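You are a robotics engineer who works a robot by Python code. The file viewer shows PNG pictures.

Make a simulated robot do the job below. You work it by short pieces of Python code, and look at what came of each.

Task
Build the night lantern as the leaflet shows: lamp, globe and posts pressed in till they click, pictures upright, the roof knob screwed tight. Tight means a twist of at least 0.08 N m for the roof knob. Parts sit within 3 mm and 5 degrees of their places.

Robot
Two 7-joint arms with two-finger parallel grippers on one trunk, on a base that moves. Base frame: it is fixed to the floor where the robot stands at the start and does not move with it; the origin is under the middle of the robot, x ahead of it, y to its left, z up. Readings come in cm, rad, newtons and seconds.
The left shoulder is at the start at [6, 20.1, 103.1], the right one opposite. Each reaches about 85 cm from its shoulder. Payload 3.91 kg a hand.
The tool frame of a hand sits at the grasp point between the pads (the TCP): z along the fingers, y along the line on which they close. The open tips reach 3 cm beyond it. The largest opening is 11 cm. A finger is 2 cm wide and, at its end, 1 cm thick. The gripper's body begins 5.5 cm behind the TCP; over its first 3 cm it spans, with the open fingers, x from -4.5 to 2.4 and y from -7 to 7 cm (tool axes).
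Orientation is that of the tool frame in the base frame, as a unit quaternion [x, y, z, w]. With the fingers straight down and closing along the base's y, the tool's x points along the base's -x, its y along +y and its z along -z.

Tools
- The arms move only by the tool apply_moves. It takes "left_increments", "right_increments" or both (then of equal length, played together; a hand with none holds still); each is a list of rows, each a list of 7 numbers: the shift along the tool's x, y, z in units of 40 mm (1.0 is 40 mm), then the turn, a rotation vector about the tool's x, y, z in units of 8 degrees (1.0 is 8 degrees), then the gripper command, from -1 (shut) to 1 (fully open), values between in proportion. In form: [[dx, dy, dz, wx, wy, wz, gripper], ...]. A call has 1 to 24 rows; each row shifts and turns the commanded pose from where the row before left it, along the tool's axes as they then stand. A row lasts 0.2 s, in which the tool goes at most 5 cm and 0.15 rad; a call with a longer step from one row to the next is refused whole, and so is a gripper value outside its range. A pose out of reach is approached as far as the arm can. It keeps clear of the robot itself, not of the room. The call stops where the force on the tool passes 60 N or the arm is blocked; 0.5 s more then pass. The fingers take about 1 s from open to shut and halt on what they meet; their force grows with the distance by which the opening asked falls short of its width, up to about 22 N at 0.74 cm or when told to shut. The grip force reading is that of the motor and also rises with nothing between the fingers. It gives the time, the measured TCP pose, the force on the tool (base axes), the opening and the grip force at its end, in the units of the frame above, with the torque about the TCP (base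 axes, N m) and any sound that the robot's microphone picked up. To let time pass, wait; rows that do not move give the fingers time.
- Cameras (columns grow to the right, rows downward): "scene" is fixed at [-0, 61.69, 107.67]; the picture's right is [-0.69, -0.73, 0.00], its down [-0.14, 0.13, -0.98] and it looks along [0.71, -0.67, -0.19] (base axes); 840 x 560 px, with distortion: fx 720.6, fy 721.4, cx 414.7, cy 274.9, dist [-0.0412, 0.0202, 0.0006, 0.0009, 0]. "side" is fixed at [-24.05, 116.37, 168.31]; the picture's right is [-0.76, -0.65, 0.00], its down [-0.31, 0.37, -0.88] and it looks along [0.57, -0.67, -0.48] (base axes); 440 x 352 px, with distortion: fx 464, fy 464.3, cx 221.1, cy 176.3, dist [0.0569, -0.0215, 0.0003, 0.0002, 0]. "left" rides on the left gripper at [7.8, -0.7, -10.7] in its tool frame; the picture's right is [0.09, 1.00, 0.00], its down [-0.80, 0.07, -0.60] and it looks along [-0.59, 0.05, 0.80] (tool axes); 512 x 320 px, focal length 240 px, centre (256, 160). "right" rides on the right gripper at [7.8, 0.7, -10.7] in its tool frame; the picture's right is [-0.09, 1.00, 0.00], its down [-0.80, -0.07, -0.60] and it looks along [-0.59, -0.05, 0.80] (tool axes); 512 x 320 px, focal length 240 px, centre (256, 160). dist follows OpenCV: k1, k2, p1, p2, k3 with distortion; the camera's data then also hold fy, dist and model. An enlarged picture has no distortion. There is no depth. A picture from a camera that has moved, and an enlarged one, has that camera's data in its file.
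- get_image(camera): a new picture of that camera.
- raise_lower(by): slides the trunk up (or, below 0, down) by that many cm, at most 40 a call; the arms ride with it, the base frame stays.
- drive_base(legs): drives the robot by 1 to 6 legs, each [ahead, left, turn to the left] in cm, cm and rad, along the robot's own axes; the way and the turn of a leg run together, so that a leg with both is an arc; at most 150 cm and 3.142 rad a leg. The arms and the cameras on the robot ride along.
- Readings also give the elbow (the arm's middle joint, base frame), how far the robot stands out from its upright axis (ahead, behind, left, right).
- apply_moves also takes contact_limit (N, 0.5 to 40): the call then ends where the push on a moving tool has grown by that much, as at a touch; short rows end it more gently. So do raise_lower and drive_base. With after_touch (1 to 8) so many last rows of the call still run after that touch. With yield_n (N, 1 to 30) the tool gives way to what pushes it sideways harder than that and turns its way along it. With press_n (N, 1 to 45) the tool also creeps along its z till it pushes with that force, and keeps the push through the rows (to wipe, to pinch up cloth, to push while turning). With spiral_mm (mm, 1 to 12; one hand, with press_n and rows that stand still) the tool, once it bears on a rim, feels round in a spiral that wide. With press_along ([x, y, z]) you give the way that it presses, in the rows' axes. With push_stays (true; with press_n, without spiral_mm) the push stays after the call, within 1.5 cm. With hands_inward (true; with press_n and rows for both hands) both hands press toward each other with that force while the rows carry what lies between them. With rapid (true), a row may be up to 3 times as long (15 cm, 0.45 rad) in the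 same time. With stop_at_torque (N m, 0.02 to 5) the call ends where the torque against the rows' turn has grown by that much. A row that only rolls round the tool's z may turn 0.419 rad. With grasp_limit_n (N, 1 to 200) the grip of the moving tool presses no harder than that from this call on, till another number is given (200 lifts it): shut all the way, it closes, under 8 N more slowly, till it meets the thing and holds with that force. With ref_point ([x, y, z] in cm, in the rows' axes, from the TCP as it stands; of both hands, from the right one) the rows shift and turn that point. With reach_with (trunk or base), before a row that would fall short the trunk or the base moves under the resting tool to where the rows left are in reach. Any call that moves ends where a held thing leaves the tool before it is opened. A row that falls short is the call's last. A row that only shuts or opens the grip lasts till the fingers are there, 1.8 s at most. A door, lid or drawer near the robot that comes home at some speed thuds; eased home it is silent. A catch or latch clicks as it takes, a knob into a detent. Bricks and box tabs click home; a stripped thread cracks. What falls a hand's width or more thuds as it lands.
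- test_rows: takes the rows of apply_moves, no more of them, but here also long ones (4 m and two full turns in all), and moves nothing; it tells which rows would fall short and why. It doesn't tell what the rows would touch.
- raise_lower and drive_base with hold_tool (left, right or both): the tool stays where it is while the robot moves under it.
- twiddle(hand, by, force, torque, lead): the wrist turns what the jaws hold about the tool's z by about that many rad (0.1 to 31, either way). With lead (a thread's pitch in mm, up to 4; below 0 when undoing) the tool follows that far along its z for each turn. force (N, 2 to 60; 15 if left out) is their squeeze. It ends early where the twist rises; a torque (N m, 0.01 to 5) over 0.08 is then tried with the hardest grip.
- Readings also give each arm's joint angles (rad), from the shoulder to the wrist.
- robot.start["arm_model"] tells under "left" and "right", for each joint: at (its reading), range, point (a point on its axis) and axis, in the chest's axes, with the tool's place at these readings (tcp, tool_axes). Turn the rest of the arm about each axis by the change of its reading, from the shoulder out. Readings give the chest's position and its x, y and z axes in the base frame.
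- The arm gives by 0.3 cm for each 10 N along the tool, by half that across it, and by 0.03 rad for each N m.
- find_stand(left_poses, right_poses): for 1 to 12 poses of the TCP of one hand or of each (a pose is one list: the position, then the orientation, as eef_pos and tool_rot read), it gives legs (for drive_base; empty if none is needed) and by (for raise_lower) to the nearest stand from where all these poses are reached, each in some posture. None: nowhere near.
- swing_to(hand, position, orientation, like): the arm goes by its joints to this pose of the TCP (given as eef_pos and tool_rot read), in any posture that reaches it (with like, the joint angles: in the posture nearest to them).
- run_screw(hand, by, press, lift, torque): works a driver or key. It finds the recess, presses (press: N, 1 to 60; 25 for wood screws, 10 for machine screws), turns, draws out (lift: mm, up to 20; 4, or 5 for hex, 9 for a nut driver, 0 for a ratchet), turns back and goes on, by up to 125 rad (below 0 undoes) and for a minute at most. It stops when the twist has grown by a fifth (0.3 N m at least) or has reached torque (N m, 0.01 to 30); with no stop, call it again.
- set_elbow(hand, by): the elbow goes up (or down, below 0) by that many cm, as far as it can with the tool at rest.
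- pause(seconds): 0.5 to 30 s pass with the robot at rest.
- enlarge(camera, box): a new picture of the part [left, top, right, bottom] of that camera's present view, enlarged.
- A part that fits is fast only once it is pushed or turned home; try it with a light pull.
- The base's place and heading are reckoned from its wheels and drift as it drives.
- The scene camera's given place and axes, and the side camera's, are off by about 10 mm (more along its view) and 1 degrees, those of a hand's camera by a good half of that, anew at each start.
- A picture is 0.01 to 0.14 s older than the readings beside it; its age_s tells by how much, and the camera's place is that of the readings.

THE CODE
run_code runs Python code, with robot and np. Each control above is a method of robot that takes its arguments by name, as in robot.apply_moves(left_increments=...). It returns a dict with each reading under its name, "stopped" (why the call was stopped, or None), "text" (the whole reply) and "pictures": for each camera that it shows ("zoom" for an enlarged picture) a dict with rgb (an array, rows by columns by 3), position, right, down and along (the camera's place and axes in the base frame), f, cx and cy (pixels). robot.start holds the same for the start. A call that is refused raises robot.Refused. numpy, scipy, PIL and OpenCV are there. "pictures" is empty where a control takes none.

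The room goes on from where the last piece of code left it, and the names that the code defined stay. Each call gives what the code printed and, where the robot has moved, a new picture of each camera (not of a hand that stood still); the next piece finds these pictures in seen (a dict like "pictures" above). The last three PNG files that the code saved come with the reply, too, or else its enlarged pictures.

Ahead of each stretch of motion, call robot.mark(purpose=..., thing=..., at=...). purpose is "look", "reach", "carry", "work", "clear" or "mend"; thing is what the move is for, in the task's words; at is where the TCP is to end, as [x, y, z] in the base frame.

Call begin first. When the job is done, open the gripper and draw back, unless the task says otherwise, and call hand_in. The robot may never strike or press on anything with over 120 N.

Request:
begin()

```text
The code runs in /workdir/runs/start0.
time: 0.0
left_eef_pos: [44.73, 23.37, 106.83]
left_tool_rot: [0.0, 1.0, 0.0, -0.001]
left_force: [-0.5, -0.3, 0.2]
left_moment: [0.0, -0.02, 0.0]
left_gripper_width: 11.0
left_grip_force: 0.1
left_joint angles: [-0.126, 0.271, 0.016, 1.581, -0.36, 1.356, 0.229]
left_elbow: [15.03, 30.35, 134.32]
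right_eef_pos: [35.73, -12.36, 109.32]
right_tool_rot: [0.0, 1.0, 0.0, -0.002]
right_force: [-0.1, 0.9, 0.6]
right_moment: [0.01, -0.02, 0.02]
right_gripper_width: 10.98
right_grip_force: 0.0
right_joint angles: [-0.374, 0.138, 0.155, 1.791, -0.326, 1.405, 0.614]
right_elbow: [10.36, -29.95, 134.89]
trunk travel left (down, up): [-47.5, 11.5]
robot x, y, heading: [0.48, -0.05, -0.005]
stands out: [49.3, 28.7, 37.0, 37.3]
chest position: [0.2, 0.14, 103.14]
chest axes: [[1.0, 0.0, -0.0014], [0.0, 1.0, -0.0002], [0.0014, 0.0002, 1.0]]
at 0 s; pictures: scene, right, left, side
```

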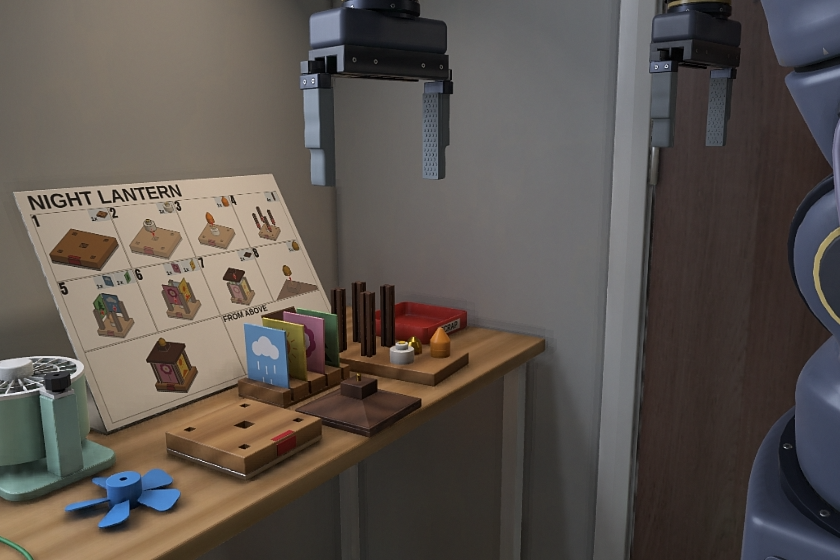

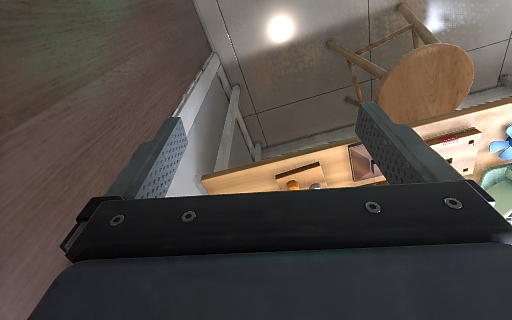

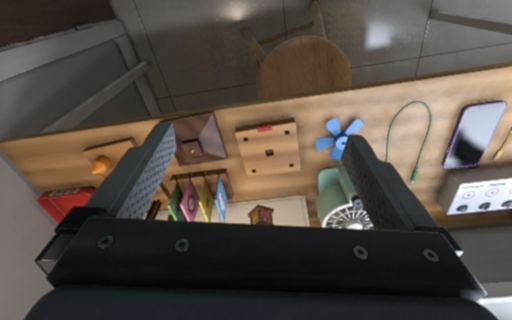

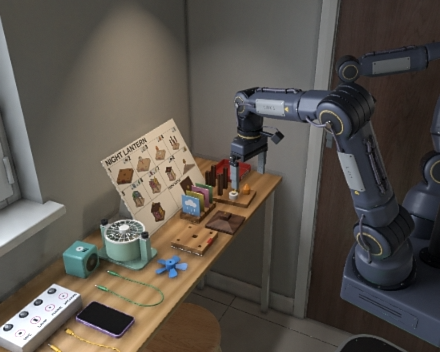

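```python
print(robot.start.keys())
for k,v in robot.start['pictures'].items():
    print(k,{a:(b if a!='rgb' else b.shape) for a,b in v.items()})
from PIL import Image
def sv(p,name,scale=1):
    im=Image.fromarray(p['rgb'] if isinstance(p,dict) else p)
    if scale!=1: im=im.resize((int(im.width*scale),int(im.height*scale)),Image.LANCZOS)
    im.save(name)
r=robot.enlarge(camera='scene',box=[10,170,180,290]); sv(r['pictures']['zoom'],'a.png'); print(r['pictures']['zoom']['rgb'].shape)
r=robot.enlarge(camera='scene',box=[160,170,330,290]); sv(r['pictures']['zoom'],'b.png')
r=robot.enlarge(camera='scene',box=[50,260,220,380]); sv(r['pictures']['zoom'],'c.png')
```

```text
dict_keys(['stopped', 'text', 'time', 'left_eef_pos', 'left_tool_rot', 'left_force', 'left_moment', 'left_gripper_width', 'left_grip_force', 'left_joint angles', 'left_elbow', 'right_eef_pos', 'right_tool_rot', 'right_force', 'right_moment', 'right_gripper_width', 'right_grip_force', 'right_joint angles', 'right_elbow', 'trunk travel left (down, up)', 'robot x, y, heading', 'stands out', 'chest position', 'chest axes', 'pictures', 'arm_model'])
scene {'position': array([ -0.  ,  61.69, 107.67]), 'right': array([-0.6854, -0.7281,  0.    ]), 'down': array([-0.1409,  0.1326, -0.9811]), 'along': array([ 0.7144, -0.6725, -0.1934]), 'f': 720.6, 'cx': 414.7, 'cy': 274.9, 'fy': 721.4, 'dist': array([-0.0412,  0.0202,  0.0006,  0.0009,  0.    ]), 'model': 'radial', 'age_s': 0.044, 'rgb': (560, 840, 3)}
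right {'position': array([ 27.94, -11.63, 120.13]), 'right': array([ 8.770e-02,  9.961e-01, -6.000e-04]), 'down': array([ 0.8014, -0.0701,  0.594 ]), 'along': array([ 0.5917, -0.0526, -0.8044]), 'f': 239.8, 'cx': 256.0, 'cy': 160.0, 'age_s': 0.041, 'rgb': (320, 512, 3)}
left {'position': array([ 37.13,  22.71, 117.66]), 'right': array([-0.0873,  0.9962,  0.    ]), 'down': array([0.8019, 0.0703, 0.5934]), 'along': array([ 0.5912,  0.0518, -0.8049]), 'f': 239.8, 'cx': 256.0, 'cy': 160.0, 'age_s': 0.042, 'rgb': (320, 512, 3)}
side {'position': array([-24.05, 116.37, 168.31]), 'right': array([-0.762 , -0.6476,  0.    ]), 'down': array([-0.3122,  0.3673, -0.8761]), 'along': array([ 0.5674, -0.6676, -0.4821]), 'f': 464.0, 'cx': 221.1, 'cy': 176.3, 'fy': 464.3, 'dist': array([ 0.0569, -0.0215,  0.0003,  0.0002,  0.    ]), 'model': 'radial', 'age_s': 0.026, 'rgb': (352, 440, 3)}
(564, 840, 3)
at 0 s; pictures: a.png, b.png, c.png
```

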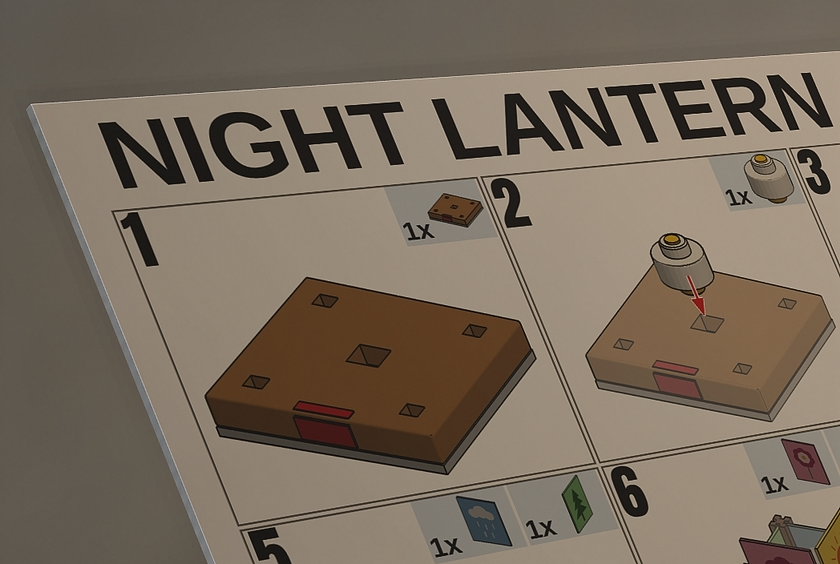

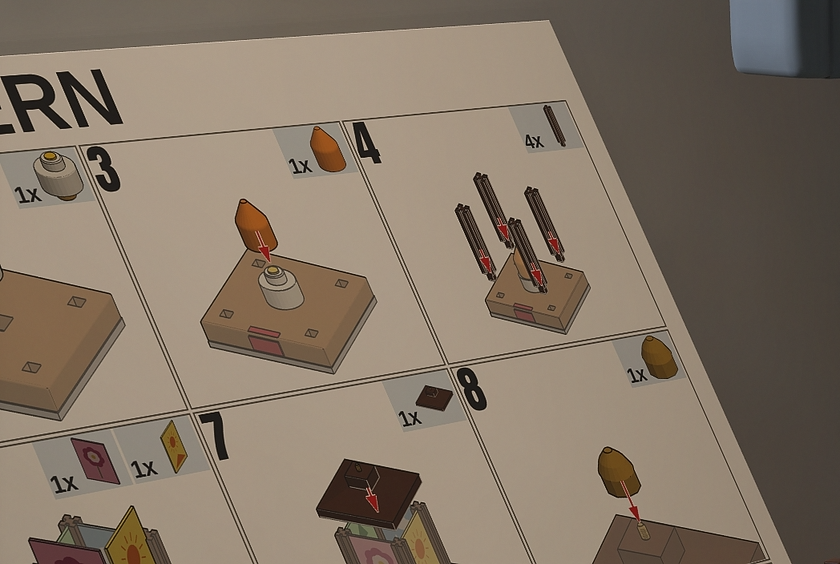

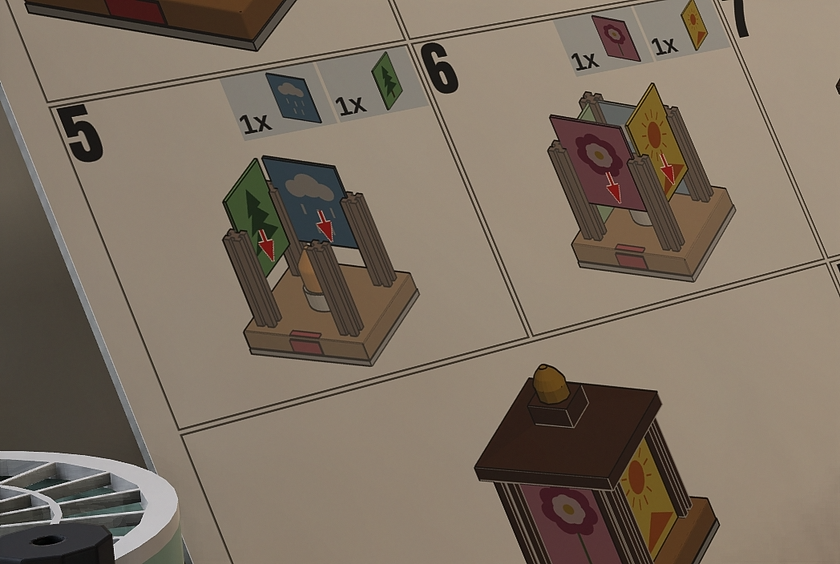

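```python
def Z(cam,box,name):
    r=robot.enlarge(camera=cam,box=box); p=r['pictures']['zoom']; sv(p,name); return p
Z('scene',[200,240,340,335],'a.png');Z('scene',[120,310,260,405],'b.png');Z('scene',[220,295,360,410],'c.png')
```

```text
at 0 s; pictures: a.png, b.png, c.png
```

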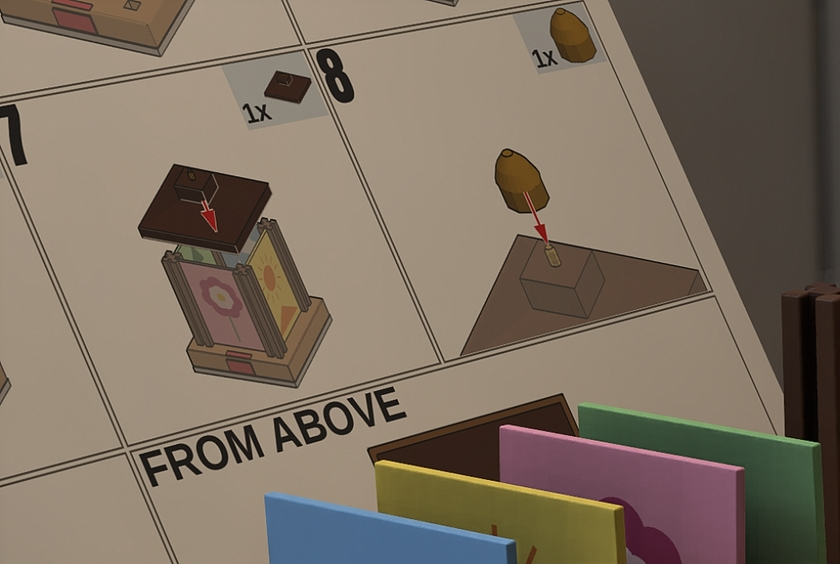

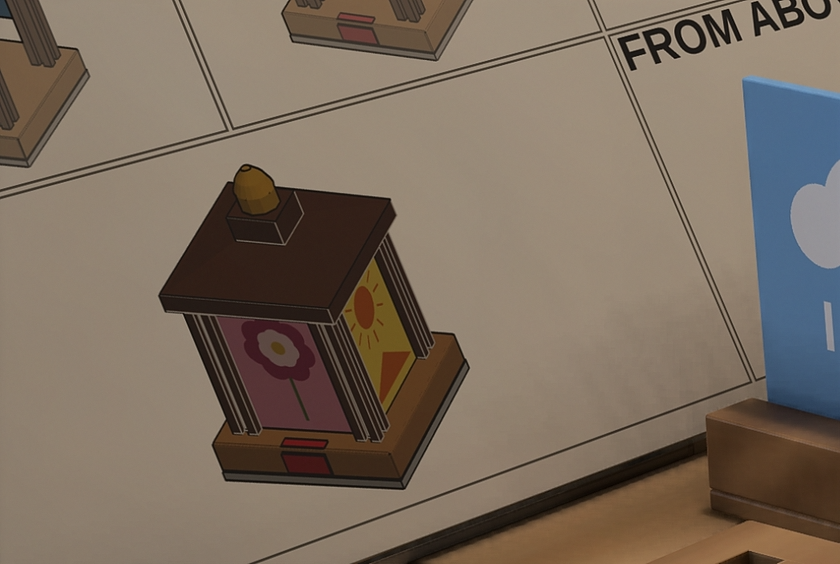

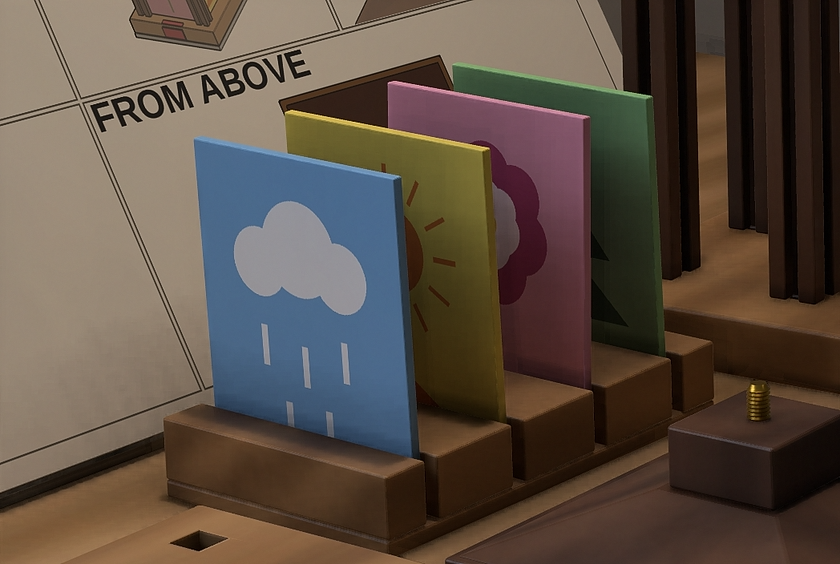

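```python
Z('scene',[320,275,480,395],'a.png');Z('scene',[285,355,435,450],'b.png');Z('scene',[155,380,335,490],'c.png')
```

```text
at 0 s; pictures: a.png, b.png, c.png
```

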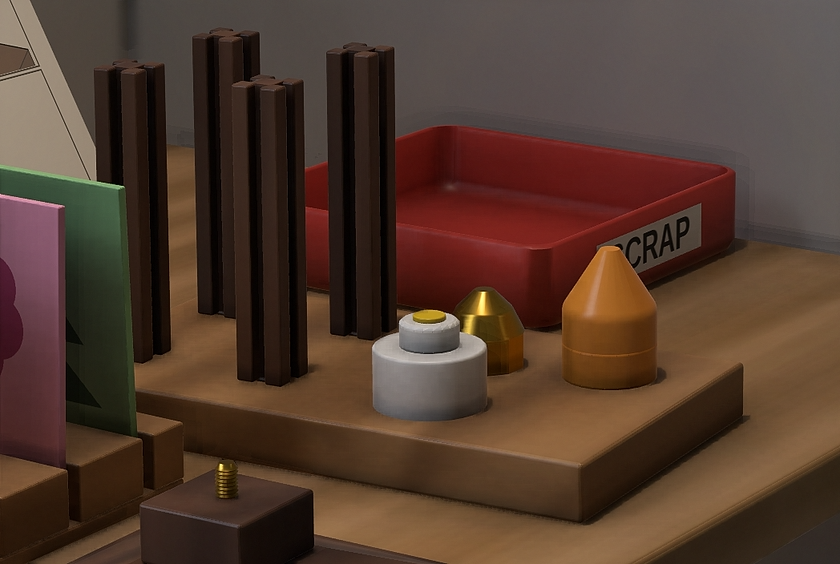

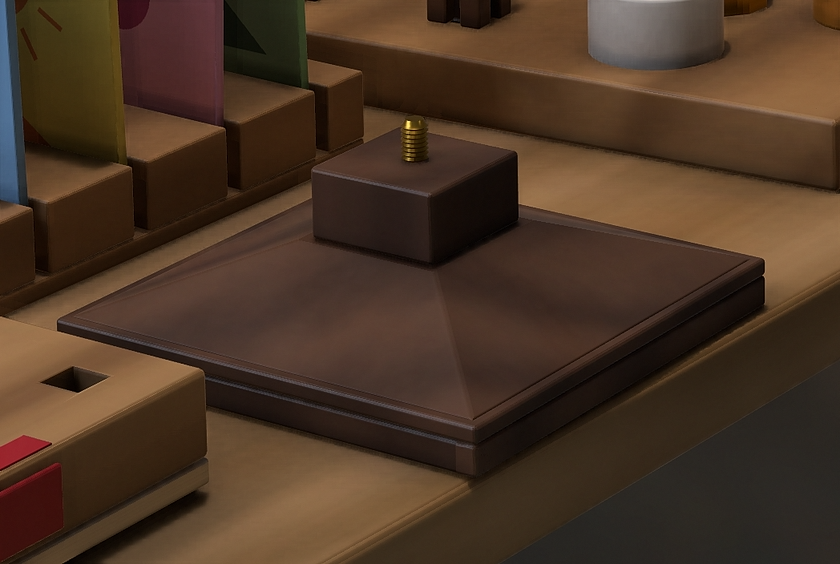

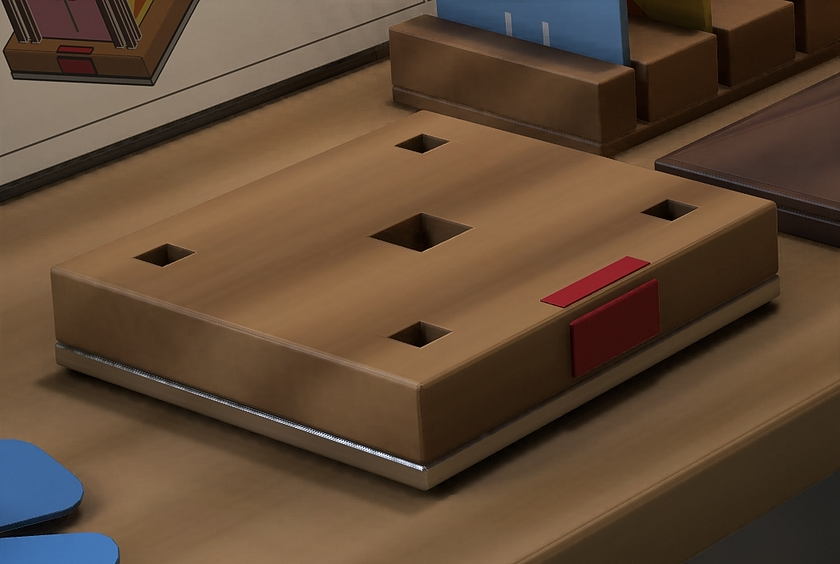

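```python
Z('left',[150,100,310,230],'a.png');Z('left',[20,120,180,230],'b.png');Z('side',[150,150,290,270],'c.png')
```

```text
at 0 s; pictures: a.png, b.png, c.png
```

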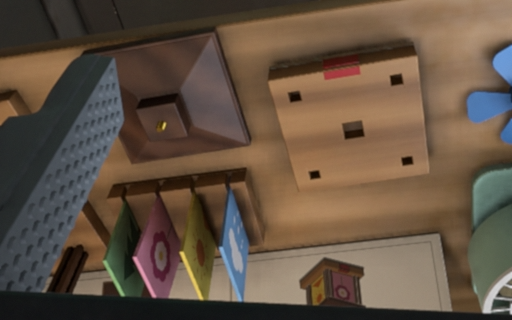

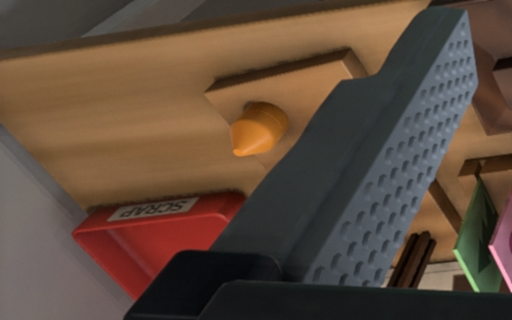

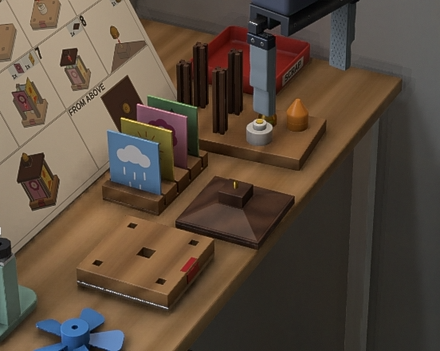

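```python
print(robot.start['arm_model'])
Z('right',[260,130,400,210],'a.png');Z('left',[225,110,311,190],'b.png');Z('scene',[80,270,160,350],'c.png')
```

```text
{'left': {'at': [-0.12497, 0.26983, 0.01501, 1.5804, -0.35919, 1.35577, 0.22864], 'range': [[-2.25147, 2.25147], [-1.46608, 2.05949], [-2.56563, 2.56563], [0.03491, 2.6529], [-2.86234, 2.86234], [-2.00713, 2.00713], [-3.00197, 3.00197]], 'point': [[5.87, 14.61, -15.09], [5.85, 20.12, 0.03], [8.52, 23.15, 9.34], [14.75, 30.23, 31.04], [24.25, 28.02, 28.92], [44.45, 23.33, 24.43], [44.46, 23.33, 17.43]], 'axis': [[-0.0014, 0.3427, 0.9394], [0.1252, 0.9321, -0.3399], [-0.2632, -0.2991, -0.9172], [0.1396, 0.9289, -0.343], [-0.952, 0.2212, 0.2116], [0.2264, 0.974, 0.0006], [-0.0019, -0.0001, 1.0]], 'slides': [False, False, False, False, False, False, False], 'tcp': [44.49, 23.33, 3.93], 'tool_axes': [[-1.0, -0.0002, -0.0019], [-0.0002, 1.0, 0.0002], [0.0019, 0.0001, -1.0]]}, 'right': {'at': [-0.37333, 0.13823, 0.15481, 1.79123, -0.32655, 1.40516, 0.61383], 'range': [[-2.25147, 2.25147], [-1.46608, 2.05949], [-2.56563, 2.56563], [0.03491, 2.6529], [-2.86234, 2.86234], [-2.00713, 2.00713], [-3.00197, 3.00197]], 'point': [[5.87, -14.64, -15.09], [5.85, -20.16, 0.03], [7.14, -23.13, 9.64], [10.14, -30.05, 32.06], [18.19, -24.38, 30.43], [35.31, -12.32, 26.97], [35.32, -12.32, 19.97]], 'axis': [[0.0014, 0.3431, -0.9393], [-0.3652, 0.8746, 0.3189], [0.1269, -0.2926, 0.9478], [-0.5029, 0.8046, 0.3157], [0.8065, 0.5682, -0.1632], [-0.5761, 0.8174, -0.0008], [0.0019, 0.0003, -1.0]], 'slides': [False, False, False, False, False, False, False], 'tcp': [35.34, -12.31, 6.47], 'tool_axes': [[-1.0, 0.0, -0.0019], [0.0, 1.0, 0.0003], [0.0019, 0.0003, -1.0]]}}
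at 0 s; pictures: a.png, b.png, c.png
```

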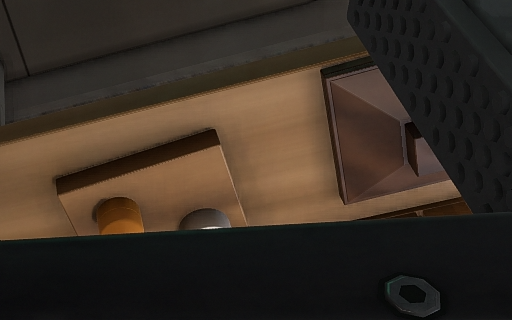

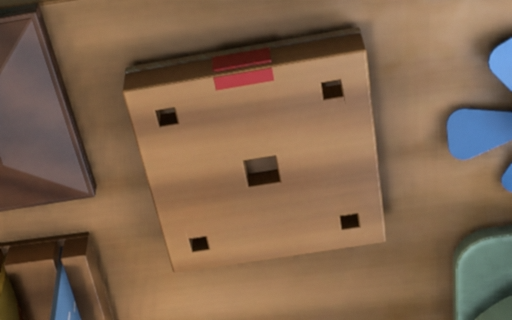

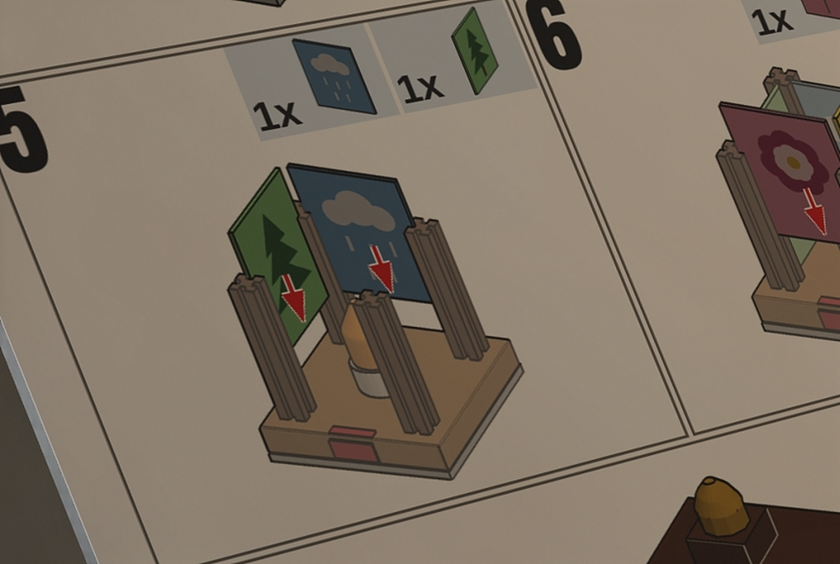

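```python
import cv2
from scipy.spatial.transform import Rotation as Rot
from scipy.optimize import least_squares
np.set_printoptions(precision=3,suppress=True,linewidth=150)
def ray(p,u,v):
    fx=p['f'];fy=p.get('fy',fx)
    x=(u-p['cx'])/fx;y=(v-p['cy'])/fy
    if 'dist' in p and p['dist'] is not None and np.any(p['dist']):
        K=np.array([[fx,0,p['cx']],[0,fy,p['cy']],[0,0,1.]])
        x,y=cv2.undistortPoints(np.array([[[u,v]]],float),K,np.array(p['dist'],float))[0,0]
    d=np.array(p['right'])*x+np.array(p['down'])*y+np.array(p['along'])
    return np.array(p['position'],float),d/np.linalg.norm(d)
def tri(rays):
    A=np.zeros((3,3));b=np.zeros(3)
    for o,d in rays:
        M=np.eye(3)-np.outer(d,d);A+=M;b+=M@o
    X=np.linalg.solve(A,b)
    return X,[float(np.linalg.norm(np.cross(X-o,d))) for o,d in rays]
def onz(r,z):
    o,d=r;return o+d*(z-o[2])/d[2]
sb=Z('scene',[155,380,335,490],'a.png'); lb=Z('left',[225,110,311,190],'b.png')
print({k:v for k,v in sb.items() if k!='rgb'})
print({k:v for k,v in lb.items() if k!='rgb'})
S={'c':(421,232),'fl':(421,334),'fr':(669,210),'bl':(165,255),'br':(422,143)}
L={'c':(262,170.5),'fl':(332,89.5),'fr':(167,117),'bl':(350,221),'br':(199,244)}
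for k in S:
    print(k,tri([ray(sb,*S[k]),ray(lb,*L[k])]))
```

```text
{'position': array([ -0.  ,  61.69, 107.67]), 'right': array([-0.685, -0.728,  0.   ]), 'down': array([-0.141,  0.133, -0.981]), 'along': array([ 0.714, -0.672, -0.193]), 'f': 3320.6, 'cx': 1207.7, 'cy': -459.2, 'age_s': 0.044}
{'position': array([ 37.13,  22.71, 117.66]), 'right': array([-0.087,  0.996,  0.   ]), 'down': array([0.802, 0.07 , 0.593]), 'along': array([ 0.591,  0.052, -0.805]), 'f': 959.2, 'cx': 208.0, 'cy': 200.0, 'age_s': 0.042}
c (array([63.112, 27.213, 78.607]), [0.7219347189915093, 0.7219347189915101])
fl (array([58.376, 29.929, 78.57 ]), [0.6740541397317567, 0.6740541397317592])
fr (array([60.569, 22.376, 78.455]), [0.7141091773990215, 0.7141091773990129])
bl (array([65.69 , 32.006, 78.737]), [0.7505959653190493, 0.7505959653190587])
br (array([67.888, 24.47 , 78.65 ]), [0.7938492537884511, 0.7938492537884393])
at 0 s; pictures: a.png, b.png
```

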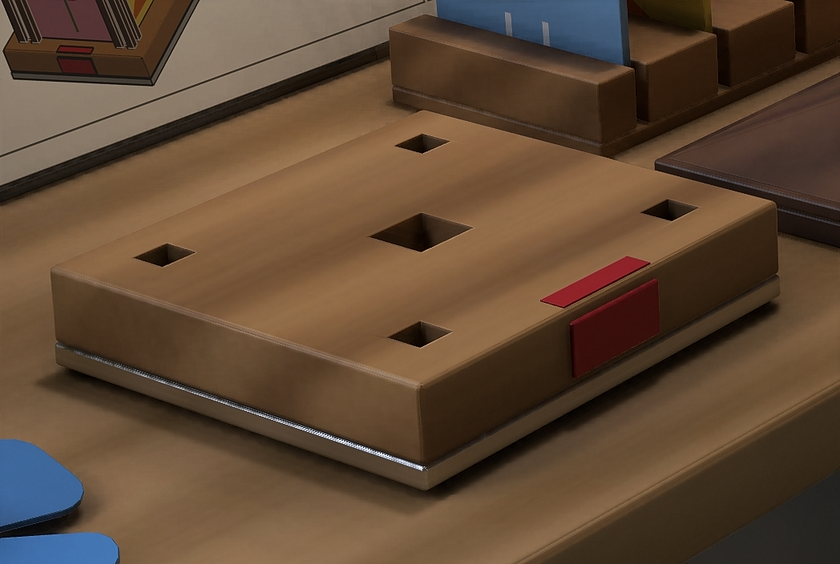

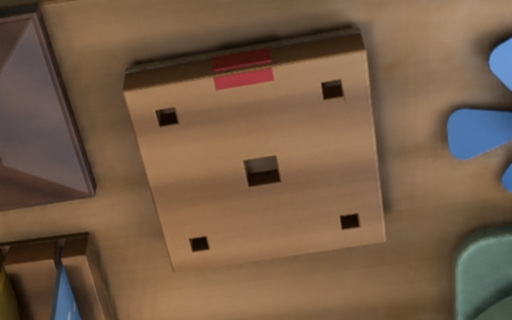

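```python
P0=robot.start['pictures']
Lc=P0['left'];Sc=P0['scene'];Rc=P0['right']
print('table edge',[onz(ray(Lc,*q),76) for q in [(2,142),(170,115),(350,88),(510,65)]])
print('stool',[onz(ray(Rc,*q),45) for q in [(425,43),(380,100),(474,70)]],[onz(ray(Lc,*q),45) for q in [(305,35),(258,85),(352,80)]])
print('stool feet',[onz(ray(Rc,*q),0) for q in [(332,44),(402,6),(350,100)]])
print('wall floor',[onz(ray(Rc,*q),0) for q in [(193,2),(212,52),(225,75)]])
for n,q,z in [('lamp',(402,344),80.5),('globe',(440,327),82),('knob',(413,336),80.5),('stud',(358,373),80.5),('post',(368,291),86),('post',(339,290),86),('post',(359,282),86),('post',(388,285),86),('blue',(266,328),85),('green',(316,312),85)]:
    print(n,onz(ray(Sc,*q),z))
Z('scene',[285,60,465,200],'a.png');Z('scene',[630,50,760,160],'b.png');Z('scene',[130,195,190,245],'c.png')
```

```text
table edge [array([ 67.708, -26.759,  76.   ]), array([58.592,  8.221, 76.   ]), array([50.53 , 40.559, 76.   ]), array([44.382, 65.939, 76.   ])]
stool [array([45.956, 35.289, 45.   ]), array([62.342, 26.199, 45.   ]), array([55.032, 52.637, 45.   ])] [array([47.261, 36.973, 45.   ]), array([62.047, 25.506, 45.   ]), array([58.049, 53.659, 45.   ])]
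stool feet [array([53.445, 21.045,  0.   ]), array([41.149, 49.019,  0.   ]), array([81.569, 33.158,  0.   ])]
wall floor [array([ 32.022, -38.568,   0.   ]), array([ 52.001, -34.472,   0.   ]), array([ 63.012, -30.157,   0.   ])]
lamp [67.404  0.529 80.5  ]
globe [66.07  -5.189 82.   ]
knob [69.184 -3.118 80.5  ]
stud [62.265 12.068 80.5  ]
post [76.061 -0.949 86.   ]
post [79.36   1.607 86.   ]
post [81.749 -3.931 86.   ]
post [77.189 -5.648 86.   ]
blue [72.151 18.004 85.   ]
green [74.465  9.097 85.   ]
at 0 s; pictures: a.png, b.png, c.png
```

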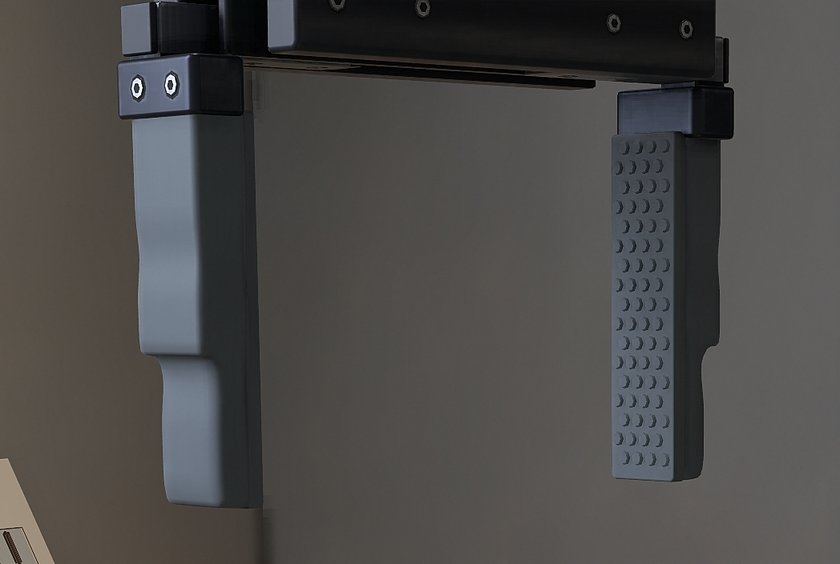

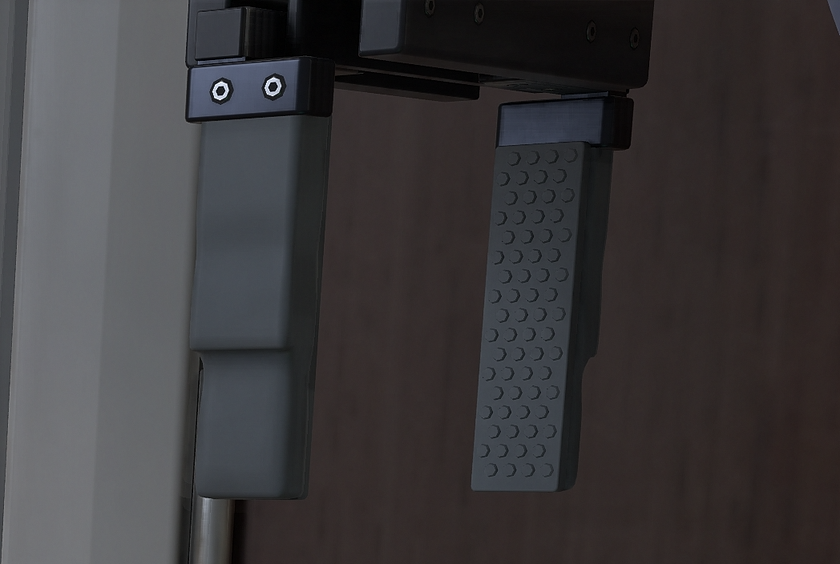

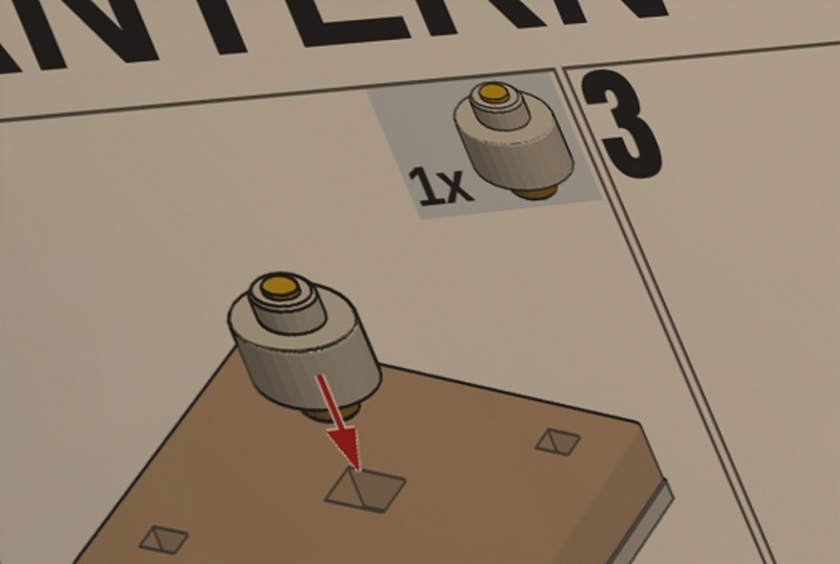

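```python
st=robot.start
for h in ['left','right']:
    p=np.array(st[h+'_eef_pos']);R=Rot.from_quat(st[h+'_tool_rot']).as_matrix()
    c=P0[h]
    print(h,repr(st[h+'_eef_pos']),repr(st[h+'_tool_rot']),R.T@(c['position']-p),R.T@c['right'],R.T@c['down'],R.T@c['along'])
def Rd(yaw_deg):
    return Rot.from_euler('z',yaw_deg,degrees=True)*Rot.from_quat([0,1,0,0])
def pose(p,yaw): return list(map(float,p))+list(map(float,Rd(yaw).as_quat()))
ps=[pose([81,-4,88],16),pose([81,-4,98],16),pose([68,25,86],16),pose([66,32,98],16),pose([67,28,98],106),pose([67,28,98],-74),pose([58,30,88],16),pose([72,18,98],16),pose([66,-5,82],16)]
print(robot.find_stand(right_poses=ps))
Z('side',[140,230,440,352],'a.png');Z('right',[150,0,330,180],'b.png');Z('left',[130,0,400,120],'c.png')
```

```text
left [44.73, 23.37, 106.83] [0.0, 1.0, 0.0, -0.001] [  7.622  -0.66  -10.815] [0.087 0.996 0.   ] [-0.801  0.07  -0.595] [-0.593  0.052  0.804]
right [35.73, -12.36, 109.32] [0.0, 1.0, 0.0, -0.002] [  7.833   0.73  -10.779] [-0.088  0.996  0.   ] [-0.799 -0.07  -0.597] [-0.595 -0.053  0.802]
{'stopped': None, 'text': 'legs: [[22.5, 7.5, 0.0], [0.0, 0.0, 0.262]]\nby: 10.0', 'legs': [[22.5, 7.5, 0.0], [0.0, 0.0, 0.262]], 'by': 10.0, 'pictures': {}}
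at 0 s; pictures: scene, side, a.png, b.png, c.png
```

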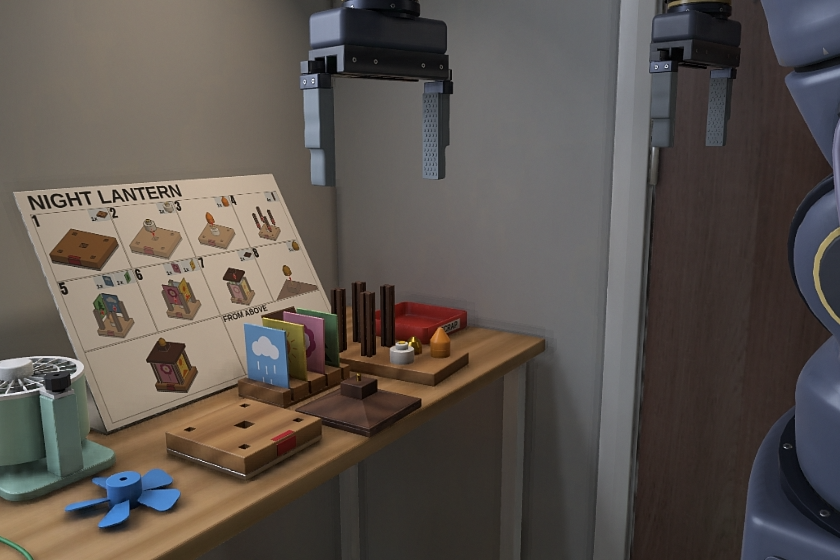

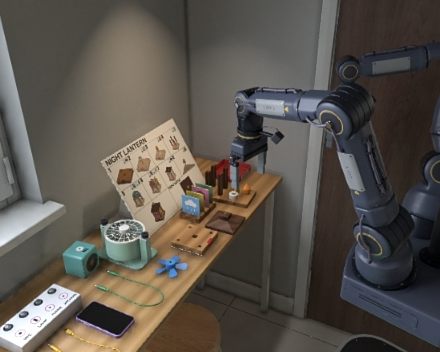

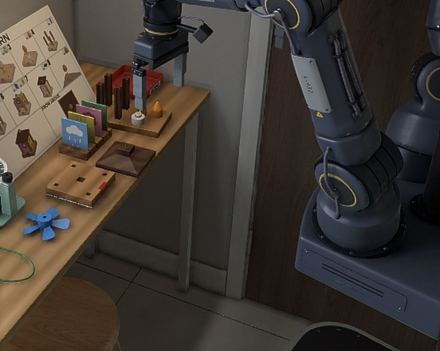

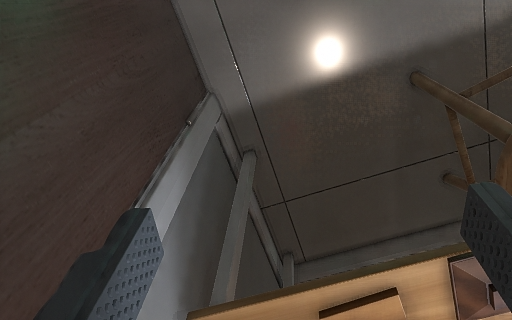

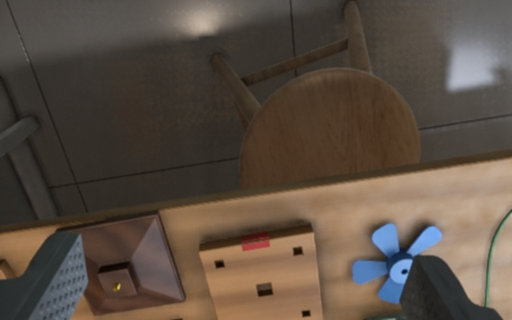

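```python
# keep start pictures for calibration
PRE={}
PRE['sL']=robot.enlarge(camera='scene',box=[285,60,465,200])['pictures']['zoom']
PRE['sR']=robot.enlarge(camera='scene',box=[630,50,760,160])['pictures']['zoom']
PRE['lb']=lb;PRE['sb']=sb
PRE['lparts']=robot.enlarge(camera='left',box=[150,100,310,230])['pictures']['zoom']
PRE['rparts']=robot.enlarge(camera='right',box=[260,130,400,210])['pictures']['zoom']
robot.mark(purpose='reach',thing='lamp',at=[51,11,109])
r=robot.drive_base(legs=[[14.85,3.84,0.45]])
print(r['text']); last=r
```

```text
time: 2.0
left_eef_pos: [43.78, 47.57, 106.89]
left_tool_rot: [-0.223, 0.975, -0.001, -0.001]
left_force: [-0.2, -0.1, 0.4]
left_moment: [0.0, 0.04, 0.03]
left_gripper_width: 11.0
left_grip_force: 0.1
left_joint angles: [-0.126, 0.269, 0.016, 1.58, -0.358, 1.358, 0.229]
left_elbow: [13.67, 40.71, 134.03]
right_eef_pos: [51.18, 11.56, 109.34]
right_tool_rot: [-0.224, 0.975, 0.0, 0.0]
right_force: [0.2, 0.6, -0.3]
right_moment: [-0.03, -0.04, -0.02]
right_gripper_width: 10.98
right_grip_force: 0.0
right_joint angles: [-0.374, 0.14, 0.155, 1.791, -0.326, 1.405, 0.614]
right_elbow: [36.03, -15.68, 134.94]
trunk travel left (down, up): [-47.5, 11.5]
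robot x, y, heading: [13.77, 7.34, 0.453]
stands out: [49.3, 28.7, 37.0, 37.3]
chest position: [13.74, 7.22, 103.08]
chest axes: [[0.9004, 0.4351, -0.0016], [-0.4351, 0.9004, -0.0002], [0.0014, 0.0009, 1.0]]
at 2 s; pictures: scene, right, left, side, 028_zoom.png, 029_zoom.png, 030_zoom.png
```

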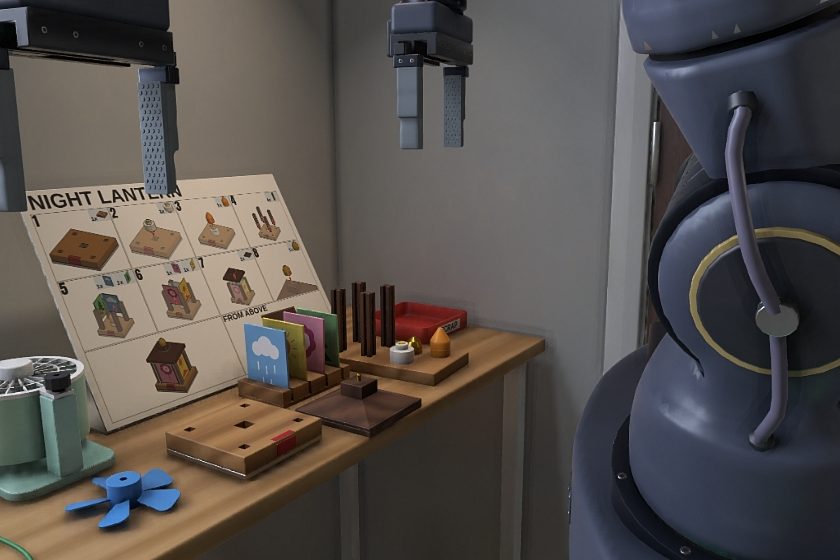

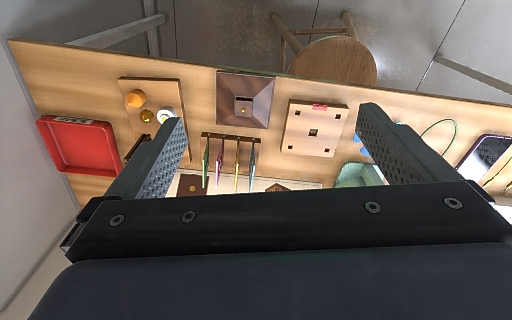

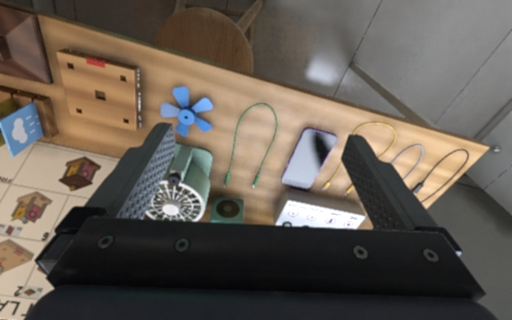

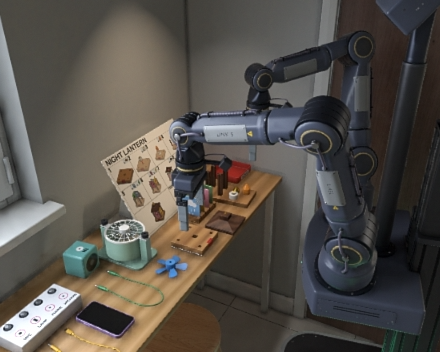

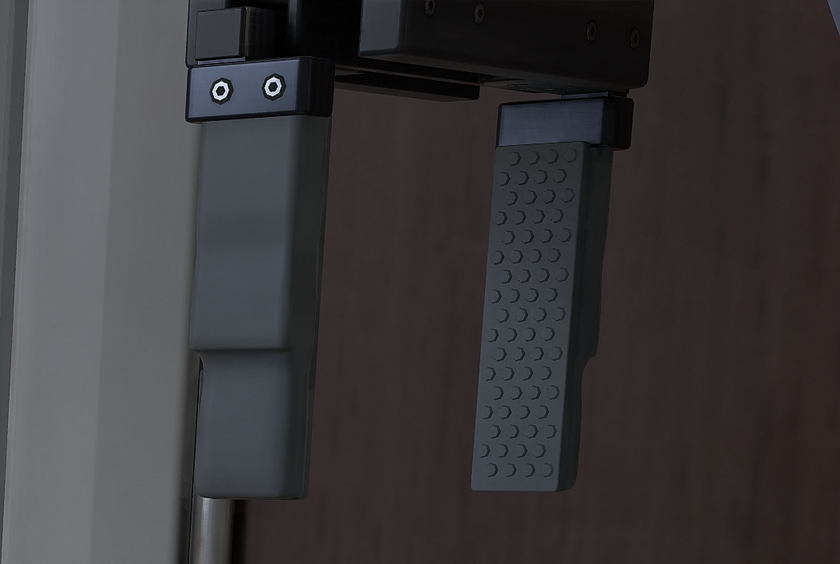

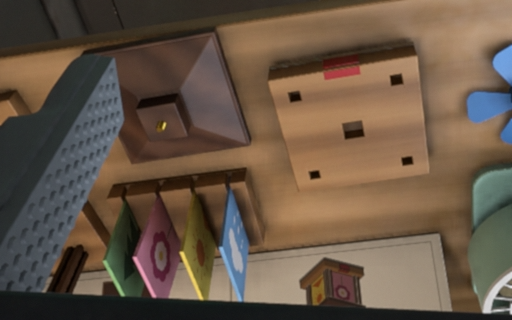

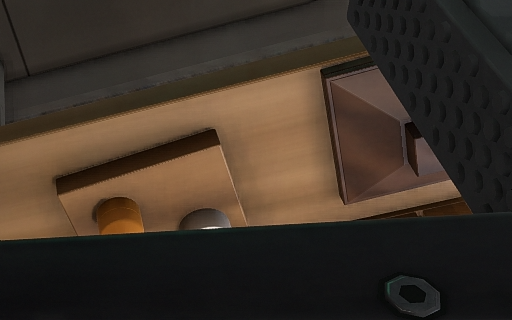

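```python
PIC={}
def G(name,cam,box,scale=1,save=True):
    p=robot.enlarge(camera=cam,box=[int(b) for b in box])['pictures']['zoom']
    p=dict(p);p['cam']=cam;p['state']=dict((k,v) for k,v in last.items() if k not in('pictures','text'))
    PIC[name]=p
    if save: sv(p,name+'.png',scale)
    return p
G('r1base','right',[272,95,357,160],2);G('r1roof','right',[195,65,290,150],2);G('r1tray','right',[105,70,195,140],2)
```

```text
at 2 s; pictures: r1base.png, r1roof.png, r1tray.png
```

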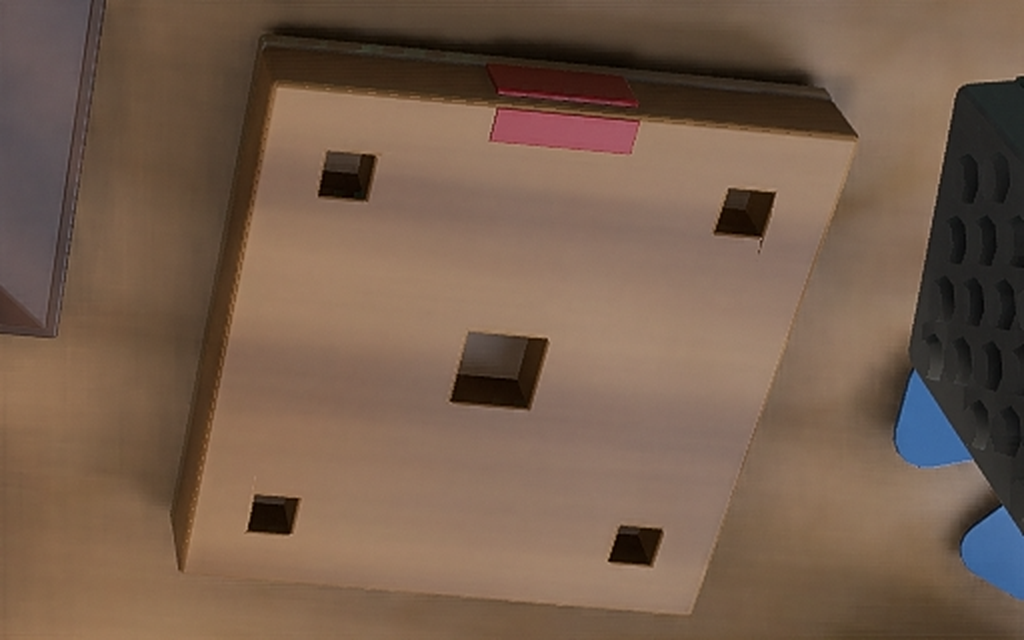

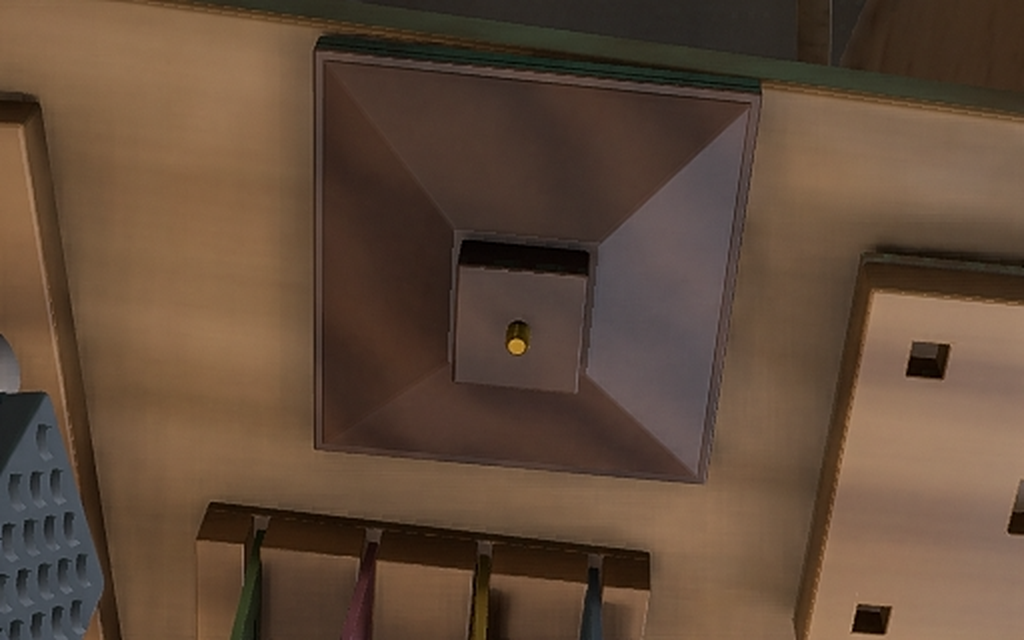

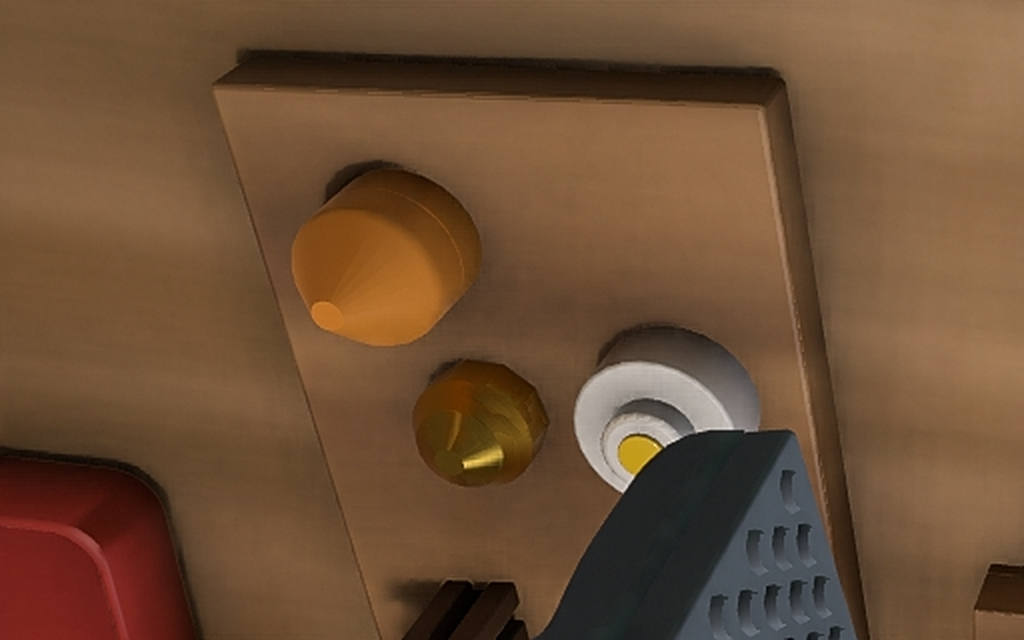

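```python
G('s1R','scene',[370,70,510,163]);G('s1L','scene',[0,100,200,230]);G('l1base','left',[50,45,150,130],2)
```

```text
at 2 s; pictures: s1R.png, s1L.png, l1base.png
```

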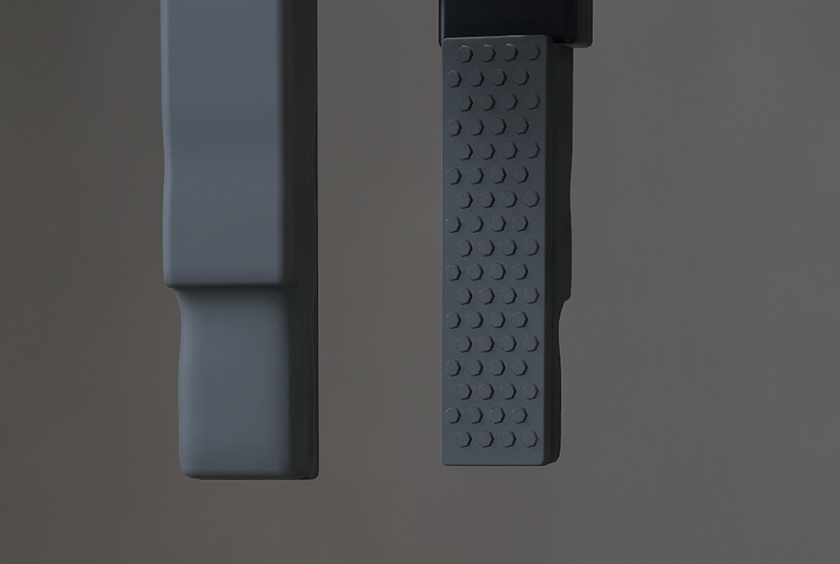

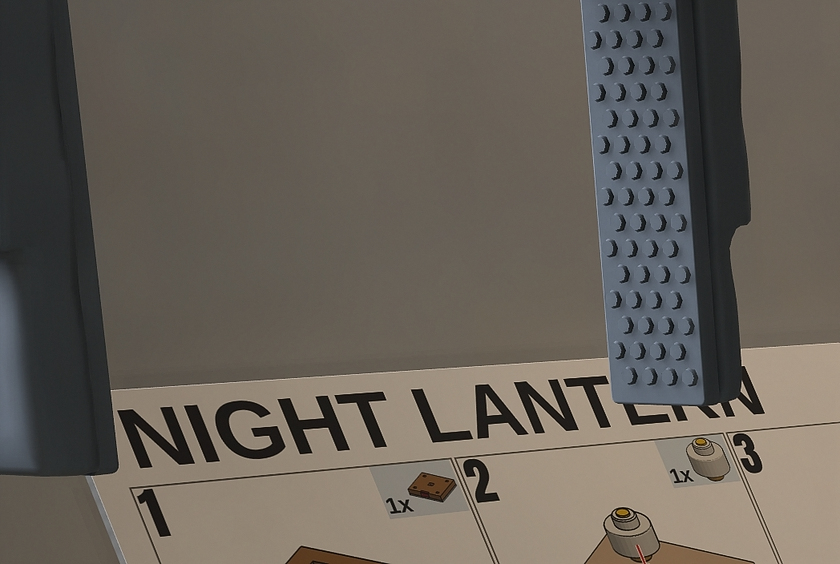

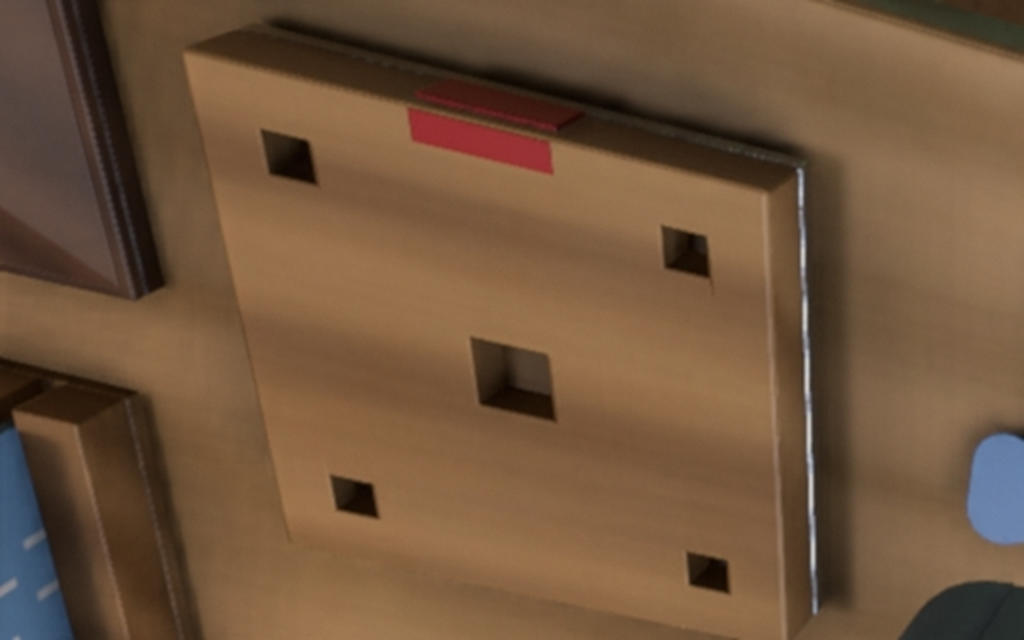

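```python
G('r1fA','right',[135,105,220,165],2);G('r1fB','right',[340,92,425,152],2);G('r1panes','right',[185,125,285,200],2)
```

```text
at 2 s; pictures: r1fA.png, r1fB.png, r1panes.png
```

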